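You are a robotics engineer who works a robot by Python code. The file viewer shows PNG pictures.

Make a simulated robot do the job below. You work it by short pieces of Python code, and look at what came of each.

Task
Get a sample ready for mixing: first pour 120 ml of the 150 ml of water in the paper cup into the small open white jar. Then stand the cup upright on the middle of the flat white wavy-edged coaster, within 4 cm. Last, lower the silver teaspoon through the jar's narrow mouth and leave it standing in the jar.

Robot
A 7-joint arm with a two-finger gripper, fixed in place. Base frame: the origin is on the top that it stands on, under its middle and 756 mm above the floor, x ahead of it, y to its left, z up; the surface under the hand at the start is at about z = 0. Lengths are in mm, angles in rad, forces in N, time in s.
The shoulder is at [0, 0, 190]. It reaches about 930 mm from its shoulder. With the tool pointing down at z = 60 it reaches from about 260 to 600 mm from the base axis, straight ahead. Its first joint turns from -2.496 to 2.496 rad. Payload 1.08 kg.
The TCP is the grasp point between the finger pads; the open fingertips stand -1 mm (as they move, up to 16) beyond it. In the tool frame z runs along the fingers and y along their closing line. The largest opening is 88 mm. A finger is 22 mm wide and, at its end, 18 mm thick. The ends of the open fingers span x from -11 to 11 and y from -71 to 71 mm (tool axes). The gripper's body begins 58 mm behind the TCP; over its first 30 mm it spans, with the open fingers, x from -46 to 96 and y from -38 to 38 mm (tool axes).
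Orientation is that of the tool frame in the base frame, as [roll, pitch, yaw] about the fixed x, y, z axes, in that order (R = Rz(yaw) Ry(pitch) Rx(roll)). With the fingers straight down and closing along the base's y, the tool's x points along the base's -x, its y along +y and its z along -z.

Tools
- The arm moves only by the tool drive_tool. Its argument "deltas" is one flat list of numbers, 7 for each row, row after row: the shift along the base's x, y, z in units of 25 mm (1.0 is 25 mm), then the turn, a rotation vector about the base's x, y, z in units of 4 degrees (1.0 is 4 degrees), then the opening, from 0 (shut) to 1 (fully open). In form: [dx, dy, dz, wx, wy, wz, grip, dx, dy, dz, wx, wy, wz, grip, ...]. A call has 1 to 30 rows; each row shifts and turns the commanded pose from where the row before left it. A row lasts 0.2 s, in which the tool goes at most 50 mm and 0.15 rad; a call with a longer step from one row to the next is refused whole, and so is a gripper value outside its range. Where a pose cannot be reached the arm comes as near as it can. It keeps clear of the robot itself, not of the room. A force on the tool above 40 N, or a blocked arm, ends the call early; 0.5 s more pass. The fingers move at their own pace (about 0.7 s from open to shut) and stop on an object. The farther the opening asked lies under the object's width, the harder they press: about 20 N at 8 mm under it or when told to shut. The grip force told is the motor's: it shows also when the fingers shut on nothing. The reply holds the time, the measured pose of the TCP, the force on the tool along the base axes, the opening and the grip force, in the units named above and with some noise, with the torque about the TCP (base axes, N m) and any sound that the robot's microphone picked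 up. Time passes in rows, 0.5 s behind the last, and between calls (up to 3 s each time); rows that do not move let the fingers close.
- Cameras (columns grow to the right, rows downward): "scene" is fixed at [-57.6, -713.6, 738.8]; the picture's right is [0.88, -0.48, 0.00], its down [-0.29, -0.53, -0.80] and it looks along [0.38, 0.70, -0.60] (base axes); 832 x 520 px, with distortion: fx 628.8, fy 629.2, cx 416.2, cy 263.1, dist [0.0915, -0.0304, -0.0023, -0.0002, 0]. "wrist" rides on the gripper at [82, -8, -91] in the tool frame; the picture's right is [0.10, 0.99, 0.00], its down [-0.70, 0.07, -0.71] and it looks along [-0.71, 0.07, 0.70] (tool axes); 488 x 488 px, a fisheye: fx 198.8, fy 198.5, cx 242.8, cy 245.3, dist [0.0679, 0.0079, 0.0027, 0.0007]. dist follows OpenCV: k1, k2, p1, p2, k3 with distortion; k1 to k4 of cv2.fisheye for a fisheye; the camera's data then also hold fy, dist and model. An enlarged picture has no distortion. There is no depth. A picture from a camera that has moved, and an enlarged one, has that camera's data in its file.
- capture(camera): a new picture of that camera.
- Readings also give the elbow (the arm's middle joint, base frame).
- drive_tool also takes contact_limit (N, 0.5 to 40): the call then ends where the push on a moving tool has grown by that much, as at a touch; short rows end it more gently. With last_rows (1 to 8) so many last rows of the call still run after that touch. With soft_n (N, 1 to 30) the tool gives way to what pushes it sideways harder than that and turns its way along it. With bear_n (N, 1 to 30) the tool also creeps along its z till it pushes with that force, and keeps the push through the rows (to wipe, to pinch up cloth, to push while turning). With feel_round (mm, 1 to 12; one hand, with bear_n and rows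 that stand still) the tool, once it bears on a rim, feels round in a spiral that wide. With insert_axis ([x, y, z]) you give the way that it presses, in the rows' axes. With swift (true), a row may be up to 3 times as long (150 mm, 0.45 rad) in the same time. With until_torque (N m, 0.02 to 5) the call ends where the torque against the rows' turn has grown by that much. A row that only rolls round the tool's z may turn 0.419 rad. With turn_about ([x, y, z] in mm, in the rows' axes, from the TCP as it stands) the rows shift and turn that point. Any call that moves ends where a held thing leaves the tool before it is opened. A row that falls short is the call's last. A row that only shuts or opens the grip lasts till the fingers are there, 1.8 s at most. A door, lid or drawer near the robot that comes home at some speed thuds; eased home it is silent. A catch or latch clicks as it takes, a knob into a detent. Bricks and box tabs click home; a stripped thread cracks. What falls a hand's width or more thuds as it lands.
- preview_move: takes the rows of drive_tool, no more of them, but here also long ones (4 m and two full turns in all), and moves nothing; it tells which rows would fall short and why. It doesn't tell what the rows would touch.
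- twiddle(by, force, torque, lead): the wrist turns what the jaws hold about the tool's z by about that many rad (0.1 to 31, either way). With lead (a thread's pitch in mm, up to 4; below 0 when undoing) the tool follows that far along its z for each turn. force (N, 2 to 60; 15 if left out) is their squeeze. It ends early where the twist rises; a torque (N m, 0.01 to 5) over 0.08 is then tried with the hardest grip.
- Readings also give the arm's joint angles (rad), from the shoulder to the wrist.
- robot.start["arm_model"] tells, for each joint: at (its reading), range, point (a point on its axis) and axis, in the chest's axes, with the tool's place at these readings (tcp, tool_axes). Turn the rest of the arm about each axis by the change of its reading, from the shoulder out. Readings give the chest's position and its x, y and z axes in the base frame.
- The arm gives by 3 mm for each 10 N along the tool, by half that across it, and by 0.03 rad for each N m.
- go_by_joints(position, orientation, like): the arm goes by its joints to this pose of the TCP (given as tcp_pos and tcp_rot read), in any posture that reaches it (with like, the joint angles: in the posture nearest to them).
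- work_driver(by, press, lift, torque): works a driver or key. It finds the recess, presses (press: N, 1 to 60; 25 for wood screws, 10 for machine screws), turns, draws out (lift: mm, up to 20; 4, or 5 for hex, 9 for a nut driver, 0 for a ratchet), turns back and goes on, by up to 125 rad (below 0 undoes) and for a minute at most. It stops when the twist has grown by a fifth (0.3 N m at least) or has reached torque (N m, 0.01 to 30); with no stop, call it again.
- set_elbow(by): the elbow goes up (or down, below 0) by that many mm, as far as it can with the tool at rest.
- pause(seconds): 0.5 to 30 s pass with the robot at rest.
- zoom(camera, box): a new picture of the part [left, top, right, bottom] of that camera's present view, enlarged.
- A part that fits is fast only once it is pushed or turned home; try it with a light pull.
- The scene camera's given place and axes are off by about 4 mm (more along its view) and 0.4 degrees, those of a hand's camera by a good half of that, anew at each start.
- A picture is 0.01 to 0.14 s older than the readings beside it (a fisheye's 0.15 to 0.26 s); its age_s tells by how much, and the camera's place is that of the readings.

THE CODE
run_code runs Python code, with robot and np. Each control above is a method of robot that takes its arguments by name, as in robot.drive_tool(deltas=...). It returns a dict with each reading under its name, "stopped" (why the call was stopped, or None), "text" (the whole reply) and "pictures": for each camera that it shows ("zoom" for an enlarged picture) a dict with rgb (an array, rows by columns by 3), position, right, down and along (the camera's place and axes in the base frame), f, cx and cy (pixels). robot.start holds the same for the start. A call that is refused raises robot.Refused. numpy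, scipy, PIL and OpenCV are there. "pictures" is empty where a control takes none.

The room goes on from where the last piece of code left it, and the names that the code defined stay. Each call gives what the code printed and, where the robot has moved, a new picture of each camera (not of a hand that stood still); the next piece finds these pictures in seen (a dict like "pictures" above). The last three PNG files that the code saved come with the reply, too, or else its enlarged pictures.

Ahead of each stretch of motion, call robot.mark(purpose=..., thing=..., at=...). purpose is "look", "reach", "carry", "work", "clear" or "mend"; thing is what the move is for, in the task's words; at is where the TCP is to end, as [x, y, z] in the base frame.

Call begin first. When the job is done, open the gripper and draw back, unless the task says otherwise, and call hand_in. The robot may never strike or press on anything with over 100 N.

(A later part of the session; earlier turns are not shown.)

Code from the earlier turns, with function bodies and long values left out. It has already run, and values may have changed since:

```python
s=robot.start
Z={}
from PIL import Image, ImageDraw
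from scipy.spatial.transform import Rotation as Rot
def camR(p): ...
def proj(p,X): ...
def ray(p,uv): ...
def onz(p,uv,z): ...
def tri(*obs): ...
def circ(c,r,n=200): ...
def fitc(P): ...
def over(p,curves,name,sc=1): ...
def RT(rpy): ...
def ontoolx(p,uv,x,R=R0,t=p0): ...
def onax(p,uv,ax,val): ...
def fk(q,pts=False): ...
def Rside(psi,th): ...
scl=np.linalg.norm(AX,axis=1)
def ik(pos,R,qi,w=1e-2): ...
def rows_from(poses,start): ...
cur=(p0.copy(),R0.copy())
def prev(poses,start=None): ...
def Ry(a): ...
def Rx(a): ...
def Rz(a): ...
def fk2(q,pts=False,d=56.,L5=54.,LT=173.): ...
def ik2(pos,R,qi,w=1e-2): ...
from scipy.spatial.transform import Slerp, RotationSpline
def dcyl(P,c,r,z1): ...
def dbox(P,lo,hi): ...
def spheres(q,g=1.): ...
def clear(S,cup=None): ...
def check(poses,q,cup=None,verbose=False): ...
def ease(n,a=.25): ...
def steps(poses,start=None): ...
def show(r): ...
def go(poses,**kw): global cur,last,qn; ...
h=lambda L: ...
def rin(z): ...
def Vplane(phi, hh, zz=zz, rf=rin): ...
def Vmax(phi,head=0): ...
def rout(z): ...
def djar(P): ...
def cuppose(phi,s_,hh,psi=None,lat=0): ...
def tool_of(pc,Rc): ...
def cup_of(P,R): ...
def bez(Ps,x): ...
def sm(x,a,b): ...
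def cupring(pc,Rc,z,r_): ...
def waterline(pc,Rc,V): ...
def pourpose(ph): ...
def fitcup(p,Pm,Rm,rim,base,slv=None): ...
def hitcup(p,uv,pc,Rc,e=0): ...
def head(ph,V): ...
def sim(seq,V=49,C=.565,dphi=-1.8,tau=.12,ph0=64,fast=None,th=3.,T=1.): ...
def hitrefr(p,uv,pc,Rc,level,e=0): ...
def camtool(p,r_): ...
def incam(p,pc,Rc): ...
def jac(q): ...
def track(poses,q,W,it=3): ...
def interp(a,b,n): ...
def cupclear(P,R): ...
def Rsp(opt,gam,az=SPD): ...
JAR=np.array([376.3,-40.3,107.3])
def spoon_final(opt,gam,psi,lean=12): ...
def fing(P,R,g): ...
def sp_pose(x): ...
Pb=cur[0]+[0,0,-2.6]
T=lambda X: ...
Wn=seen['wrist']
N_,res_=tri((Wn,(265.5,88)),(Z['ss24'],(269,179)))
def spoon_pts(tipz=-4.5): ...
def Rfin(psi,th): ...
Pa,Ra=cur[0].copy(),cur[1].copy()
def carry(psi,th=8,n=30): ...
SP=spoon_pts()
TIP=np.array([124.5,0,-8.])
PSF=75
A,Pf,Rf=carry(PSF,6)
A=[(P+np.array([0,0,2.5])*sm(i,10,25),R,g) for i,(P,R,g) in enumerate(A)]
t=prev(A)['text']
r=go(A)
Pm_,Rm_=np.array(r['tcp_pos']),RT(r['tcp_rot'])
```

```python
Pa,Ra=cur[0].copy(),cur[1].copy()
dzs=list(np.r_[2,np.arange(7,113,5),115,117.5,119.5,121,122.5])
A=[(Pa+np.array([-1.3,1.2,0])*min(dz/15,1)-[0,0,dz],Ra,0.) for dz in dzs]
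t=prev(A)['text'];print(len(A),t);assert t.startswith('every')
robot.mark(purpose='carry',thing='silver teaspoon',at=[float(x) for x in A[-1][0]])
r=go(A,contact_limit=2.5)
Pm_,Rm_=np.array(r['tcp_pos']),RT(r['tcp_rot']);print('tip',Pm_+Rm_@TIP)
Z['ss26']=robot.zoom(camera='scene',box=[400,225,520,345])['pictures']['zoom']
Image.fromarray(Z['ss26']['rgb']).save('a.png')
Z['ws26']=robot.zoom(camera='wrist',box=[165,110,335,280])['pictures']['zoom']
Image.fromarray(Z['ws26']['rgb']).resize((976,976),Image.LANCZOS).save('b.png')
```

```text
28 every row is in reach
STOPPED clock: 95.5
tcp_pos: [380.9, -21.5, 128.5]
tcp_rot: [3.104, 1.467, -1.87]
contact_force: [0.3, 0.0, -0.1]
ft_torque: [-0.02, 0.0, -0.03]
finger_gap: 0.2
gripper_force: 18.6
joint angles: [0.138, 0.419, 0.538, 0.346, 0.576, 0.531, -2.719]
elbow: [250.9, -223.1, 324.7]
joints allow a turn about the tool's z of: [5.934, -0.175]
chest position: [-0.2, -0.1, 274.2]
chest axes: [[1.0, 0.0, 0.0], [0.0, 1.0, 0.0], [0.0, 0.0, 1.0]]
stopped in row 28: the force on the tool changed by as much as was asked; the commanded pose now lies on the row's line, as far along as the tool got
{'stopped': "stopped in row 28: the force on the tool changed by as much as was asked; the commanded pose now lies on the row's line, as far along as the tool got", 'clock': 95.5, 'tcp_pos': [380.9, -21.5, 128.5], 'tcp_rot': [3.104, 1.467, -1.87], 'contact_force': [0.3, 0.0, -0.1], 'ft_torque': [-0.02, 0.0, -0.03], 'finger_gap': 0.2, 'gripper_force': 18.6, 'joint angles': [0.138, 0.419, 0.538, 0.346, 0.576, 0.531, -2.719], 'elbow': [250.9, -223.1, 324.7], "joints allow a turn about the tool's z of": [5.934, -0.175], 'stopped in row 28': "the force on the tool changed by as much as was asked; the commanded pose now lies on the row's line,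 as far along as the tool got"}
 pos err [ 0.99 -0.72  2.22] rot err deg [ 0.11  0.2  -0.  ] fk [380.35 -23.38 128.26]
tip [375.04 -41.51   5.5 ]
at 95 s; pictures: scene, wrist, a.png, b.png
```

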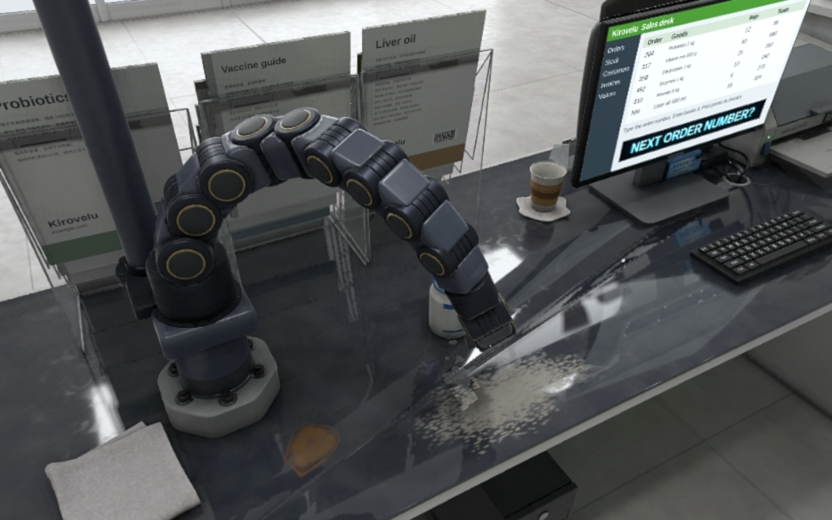

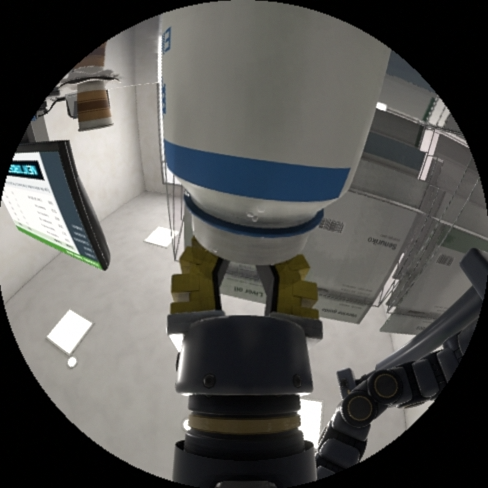

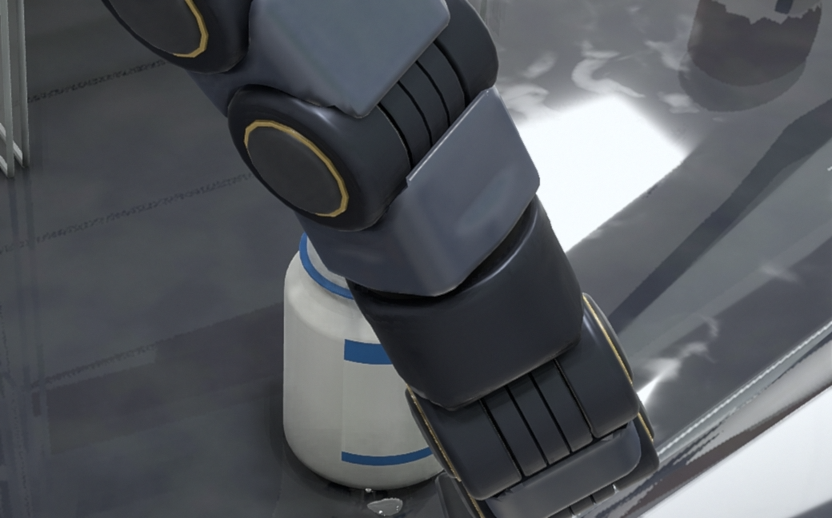

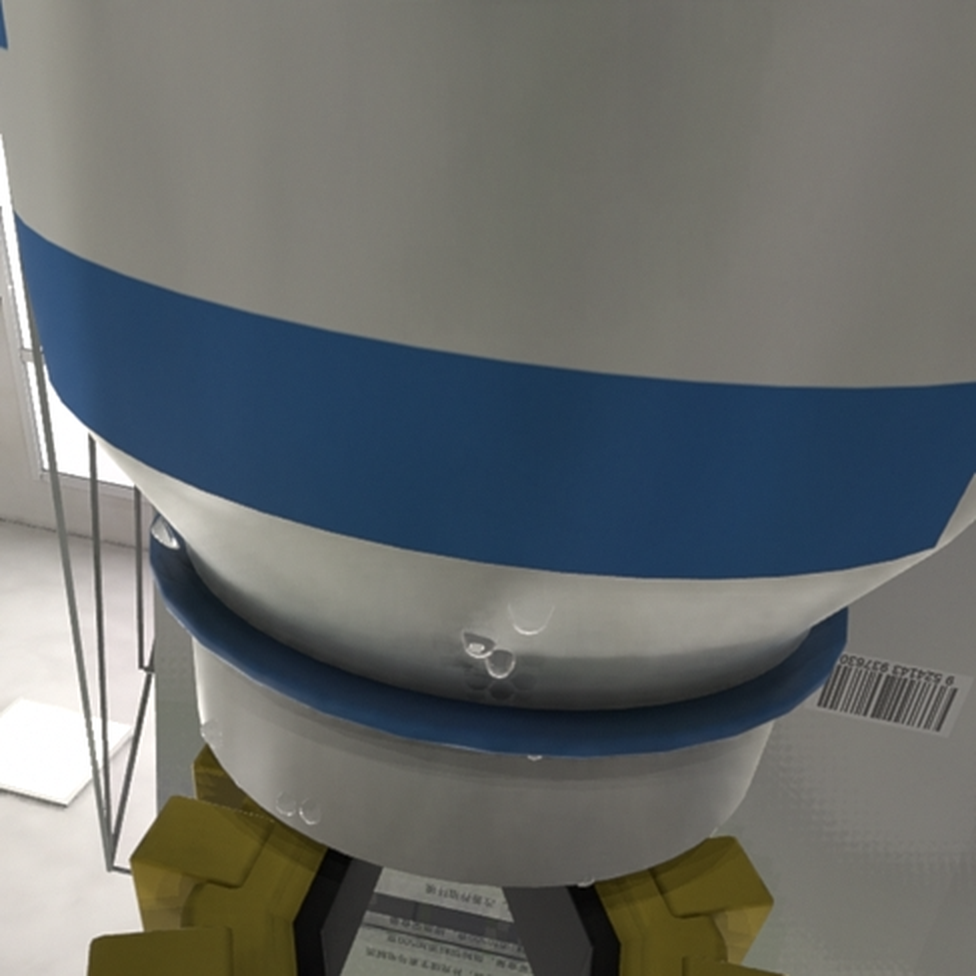

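```python
Pa,Ra=cur[0].copy(),cur[1].copy();hdv=np.array([np.cos(np.radians(PSF)),np.sin(np.radians(PSF)),0])
Pe=np.array([378,-125,215.])
A=[(Pa,Ra,.14),(Pa,Ra,.3),(Pa,Ra,.45)]
gs=[.45]*6+[.56,.67,.78,.89,1,1,1,1]
for x,g in zip(ease(14,.45),gs): A.append((bez([Pa,Pa-45*hdv+[0,0,8],Pa-85*hdv+[5,0,35],Pe],x),Ra,g))
t=prev(A)['text'];print(steps(A),t);assert t.startswith('every')
robot.mark(purpose='clear',thing='silver teaspoon',at=[float(x) for x in Pe])
r=go(A)
w=robot.pause(seconds=1.5)
Z['ss27']=robot.zoom(camera='scene',box=[390,225,520,345])['pictures']['zoom']
Image.fromarray(Z['ss27']['rgb']).save('a.png')
Z['sc27']=robot.zoom(camera='scene',box=[490,140,610,235])['pictures']['zoom']
Image.fromarray(Z['sc27']['rgb']).save('b.png')
now=robot.capture(camera='scene')['pictures']['scene']
a=now['rgb'][...,1];b=s['pictures']['scene']['rgb'][...,1]
Image.fromarray(np.dstack([a,b,b])).resize((1664,1040),Image.LANCZOS).save('c.png')
```

```text
(np.float64(16.6), np.float64(0.0)) every row is in reach
{'stopped': None, 'clock': 100.2, 'tcp_pos': [377.7, -125.7, 214.8], 'tcp_rot': [3.094, 1.464, -1.882], 'contact_force': [-0.2, -0.1, -0.3], 'ft_torque': [-0.02, -0.04, -0.01], 'finger_gap': 88.2, 'gripper_force': 0.0, 'joint angles': [0.335, 0.375, 0.478, 0.278, 0.536, 0.637, -2.463], 'elbow': [218.5, -271.6, 381.3], "joints allow a turn about the tool's z of": [5.585, -0.524]}
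 pos err [-0.3 -0.7 -0.2] rot err deg [-0.15  0.11 -0.12] fk [ 377.29 -126.25  215.16]
at 102 s; pictures: scene, wrist, a.png, b.png, c.png
```

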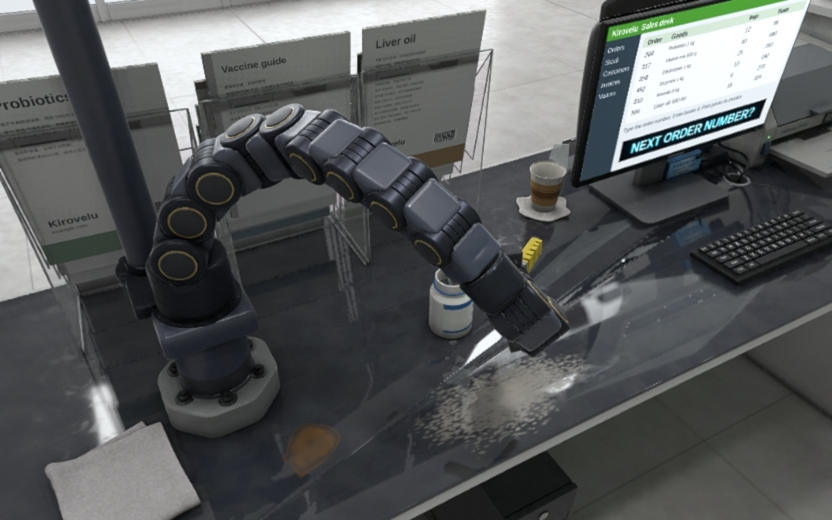

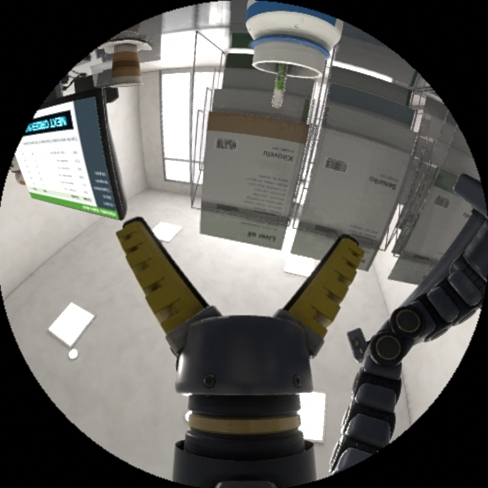

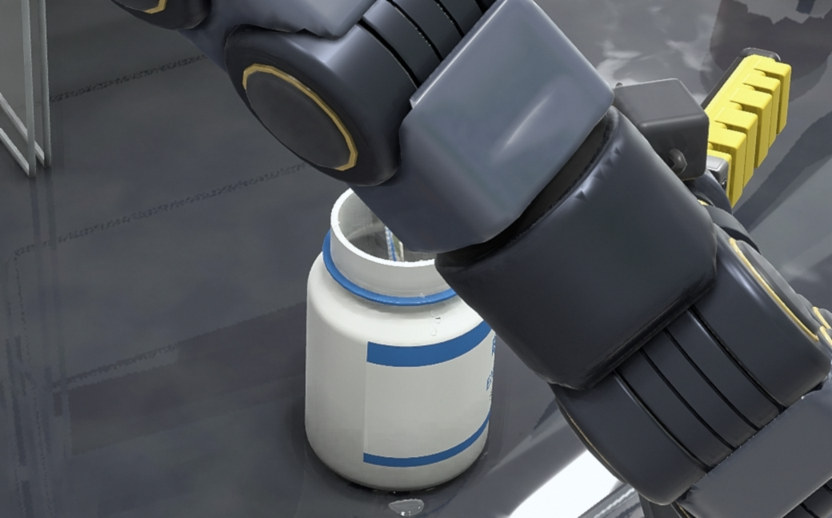

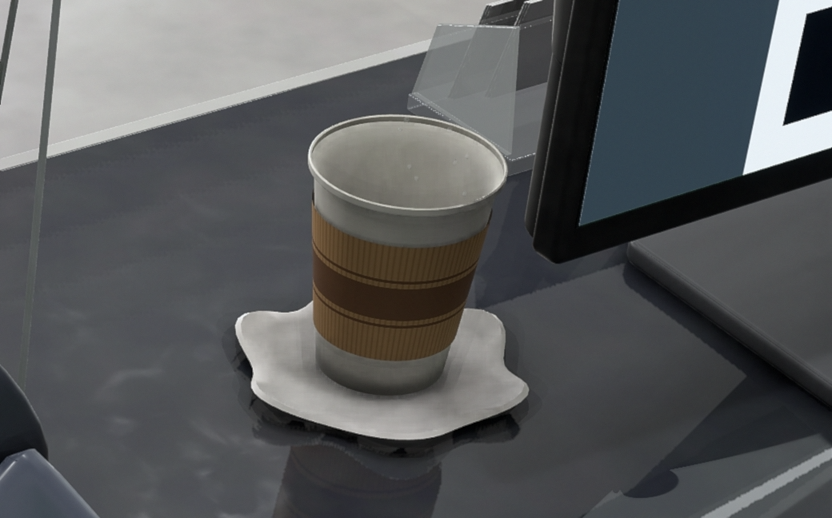

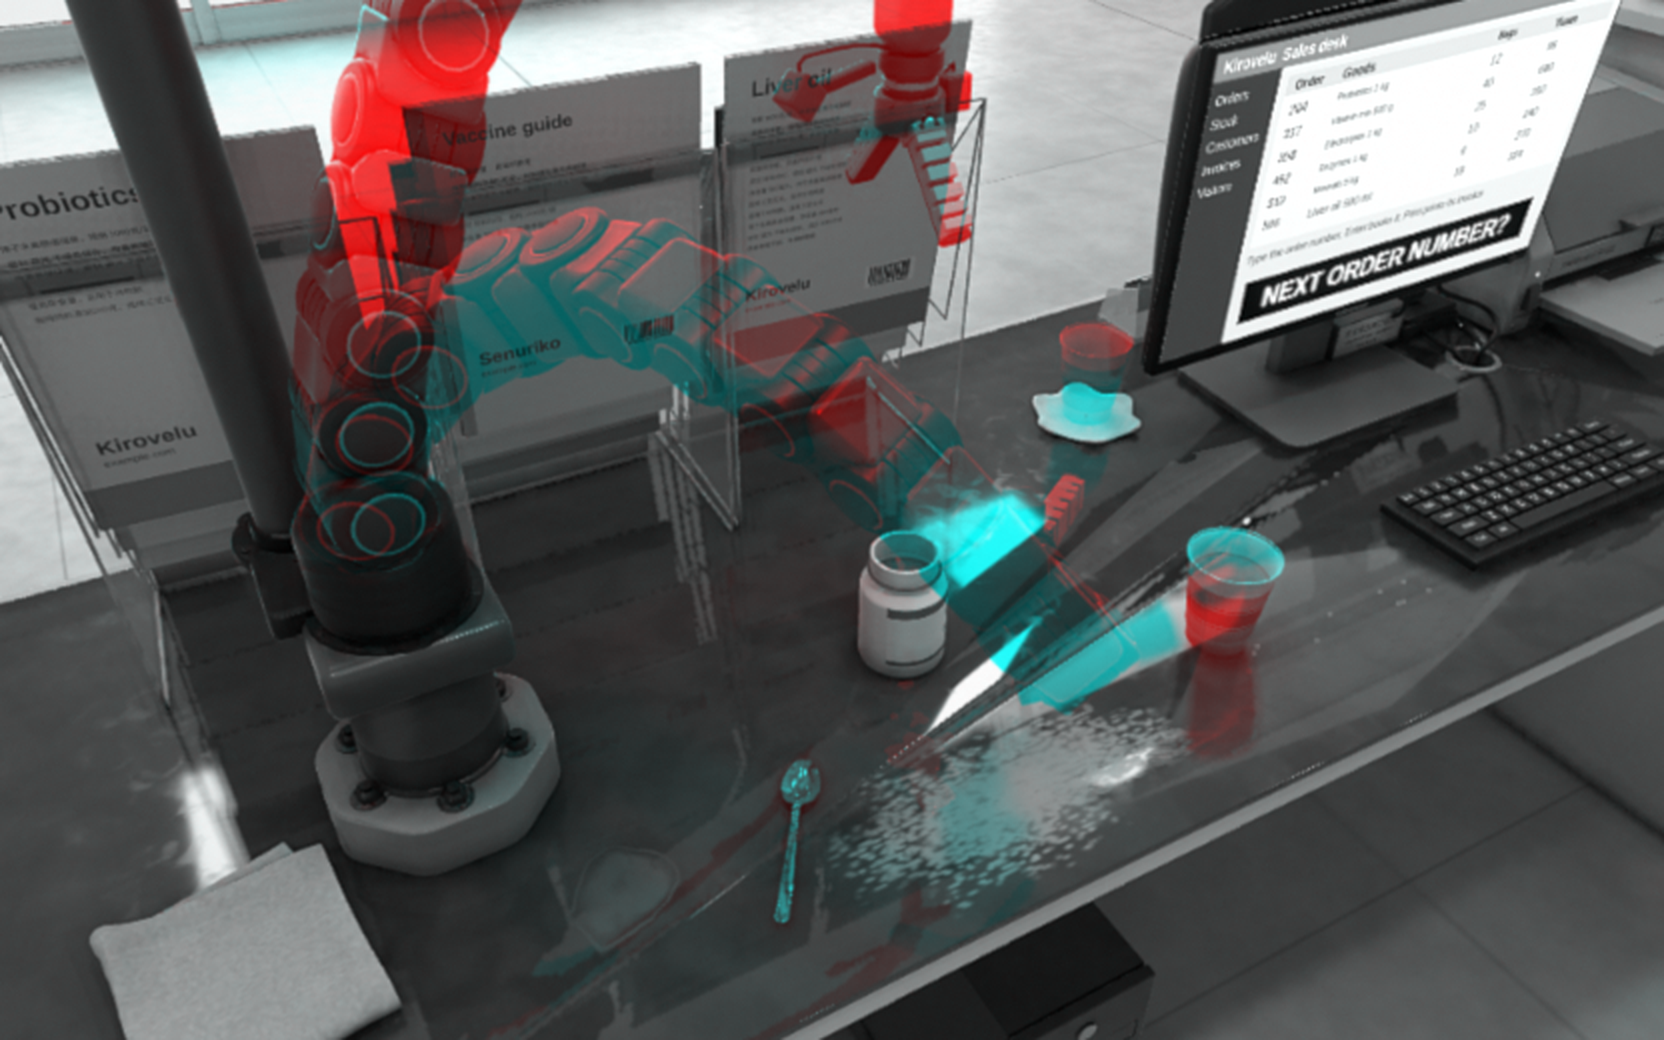

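```python
Z['wf']=robot.zoom(camera='wrist',box=[220,5,350,135])['pictures']['zoom']
Image.fromarray(Z['wf']['rgb']).rotate(180).resize((732,732),Image.LANCZOS).save('a.png')
cb=fitc(onz(Z['sc27'],[(317,362),(327,380),(350,391),(380,394),(410,391),(432,382),(444,366)],6))
print('cup base',cb,'coaster centre',onz(Z['coaster'],[(400,278)],4.5))
```

```text
cup base [749.47 191.74  25.46   0.97] coaster centre [[748.39 189.22   4.5 ]]
at 102 s; pictures: a.png
```

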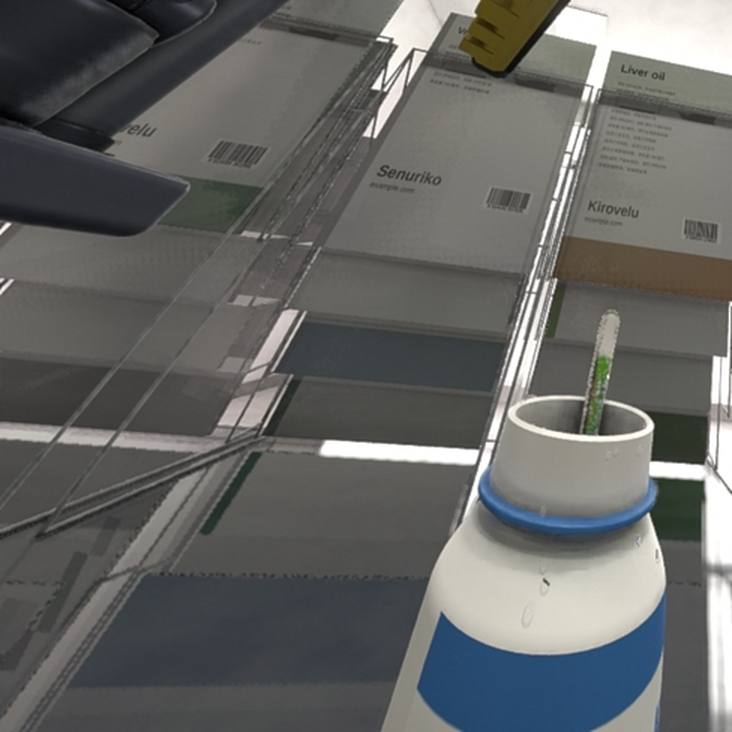

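Request:
hand_in()

```text
Handed in.
```

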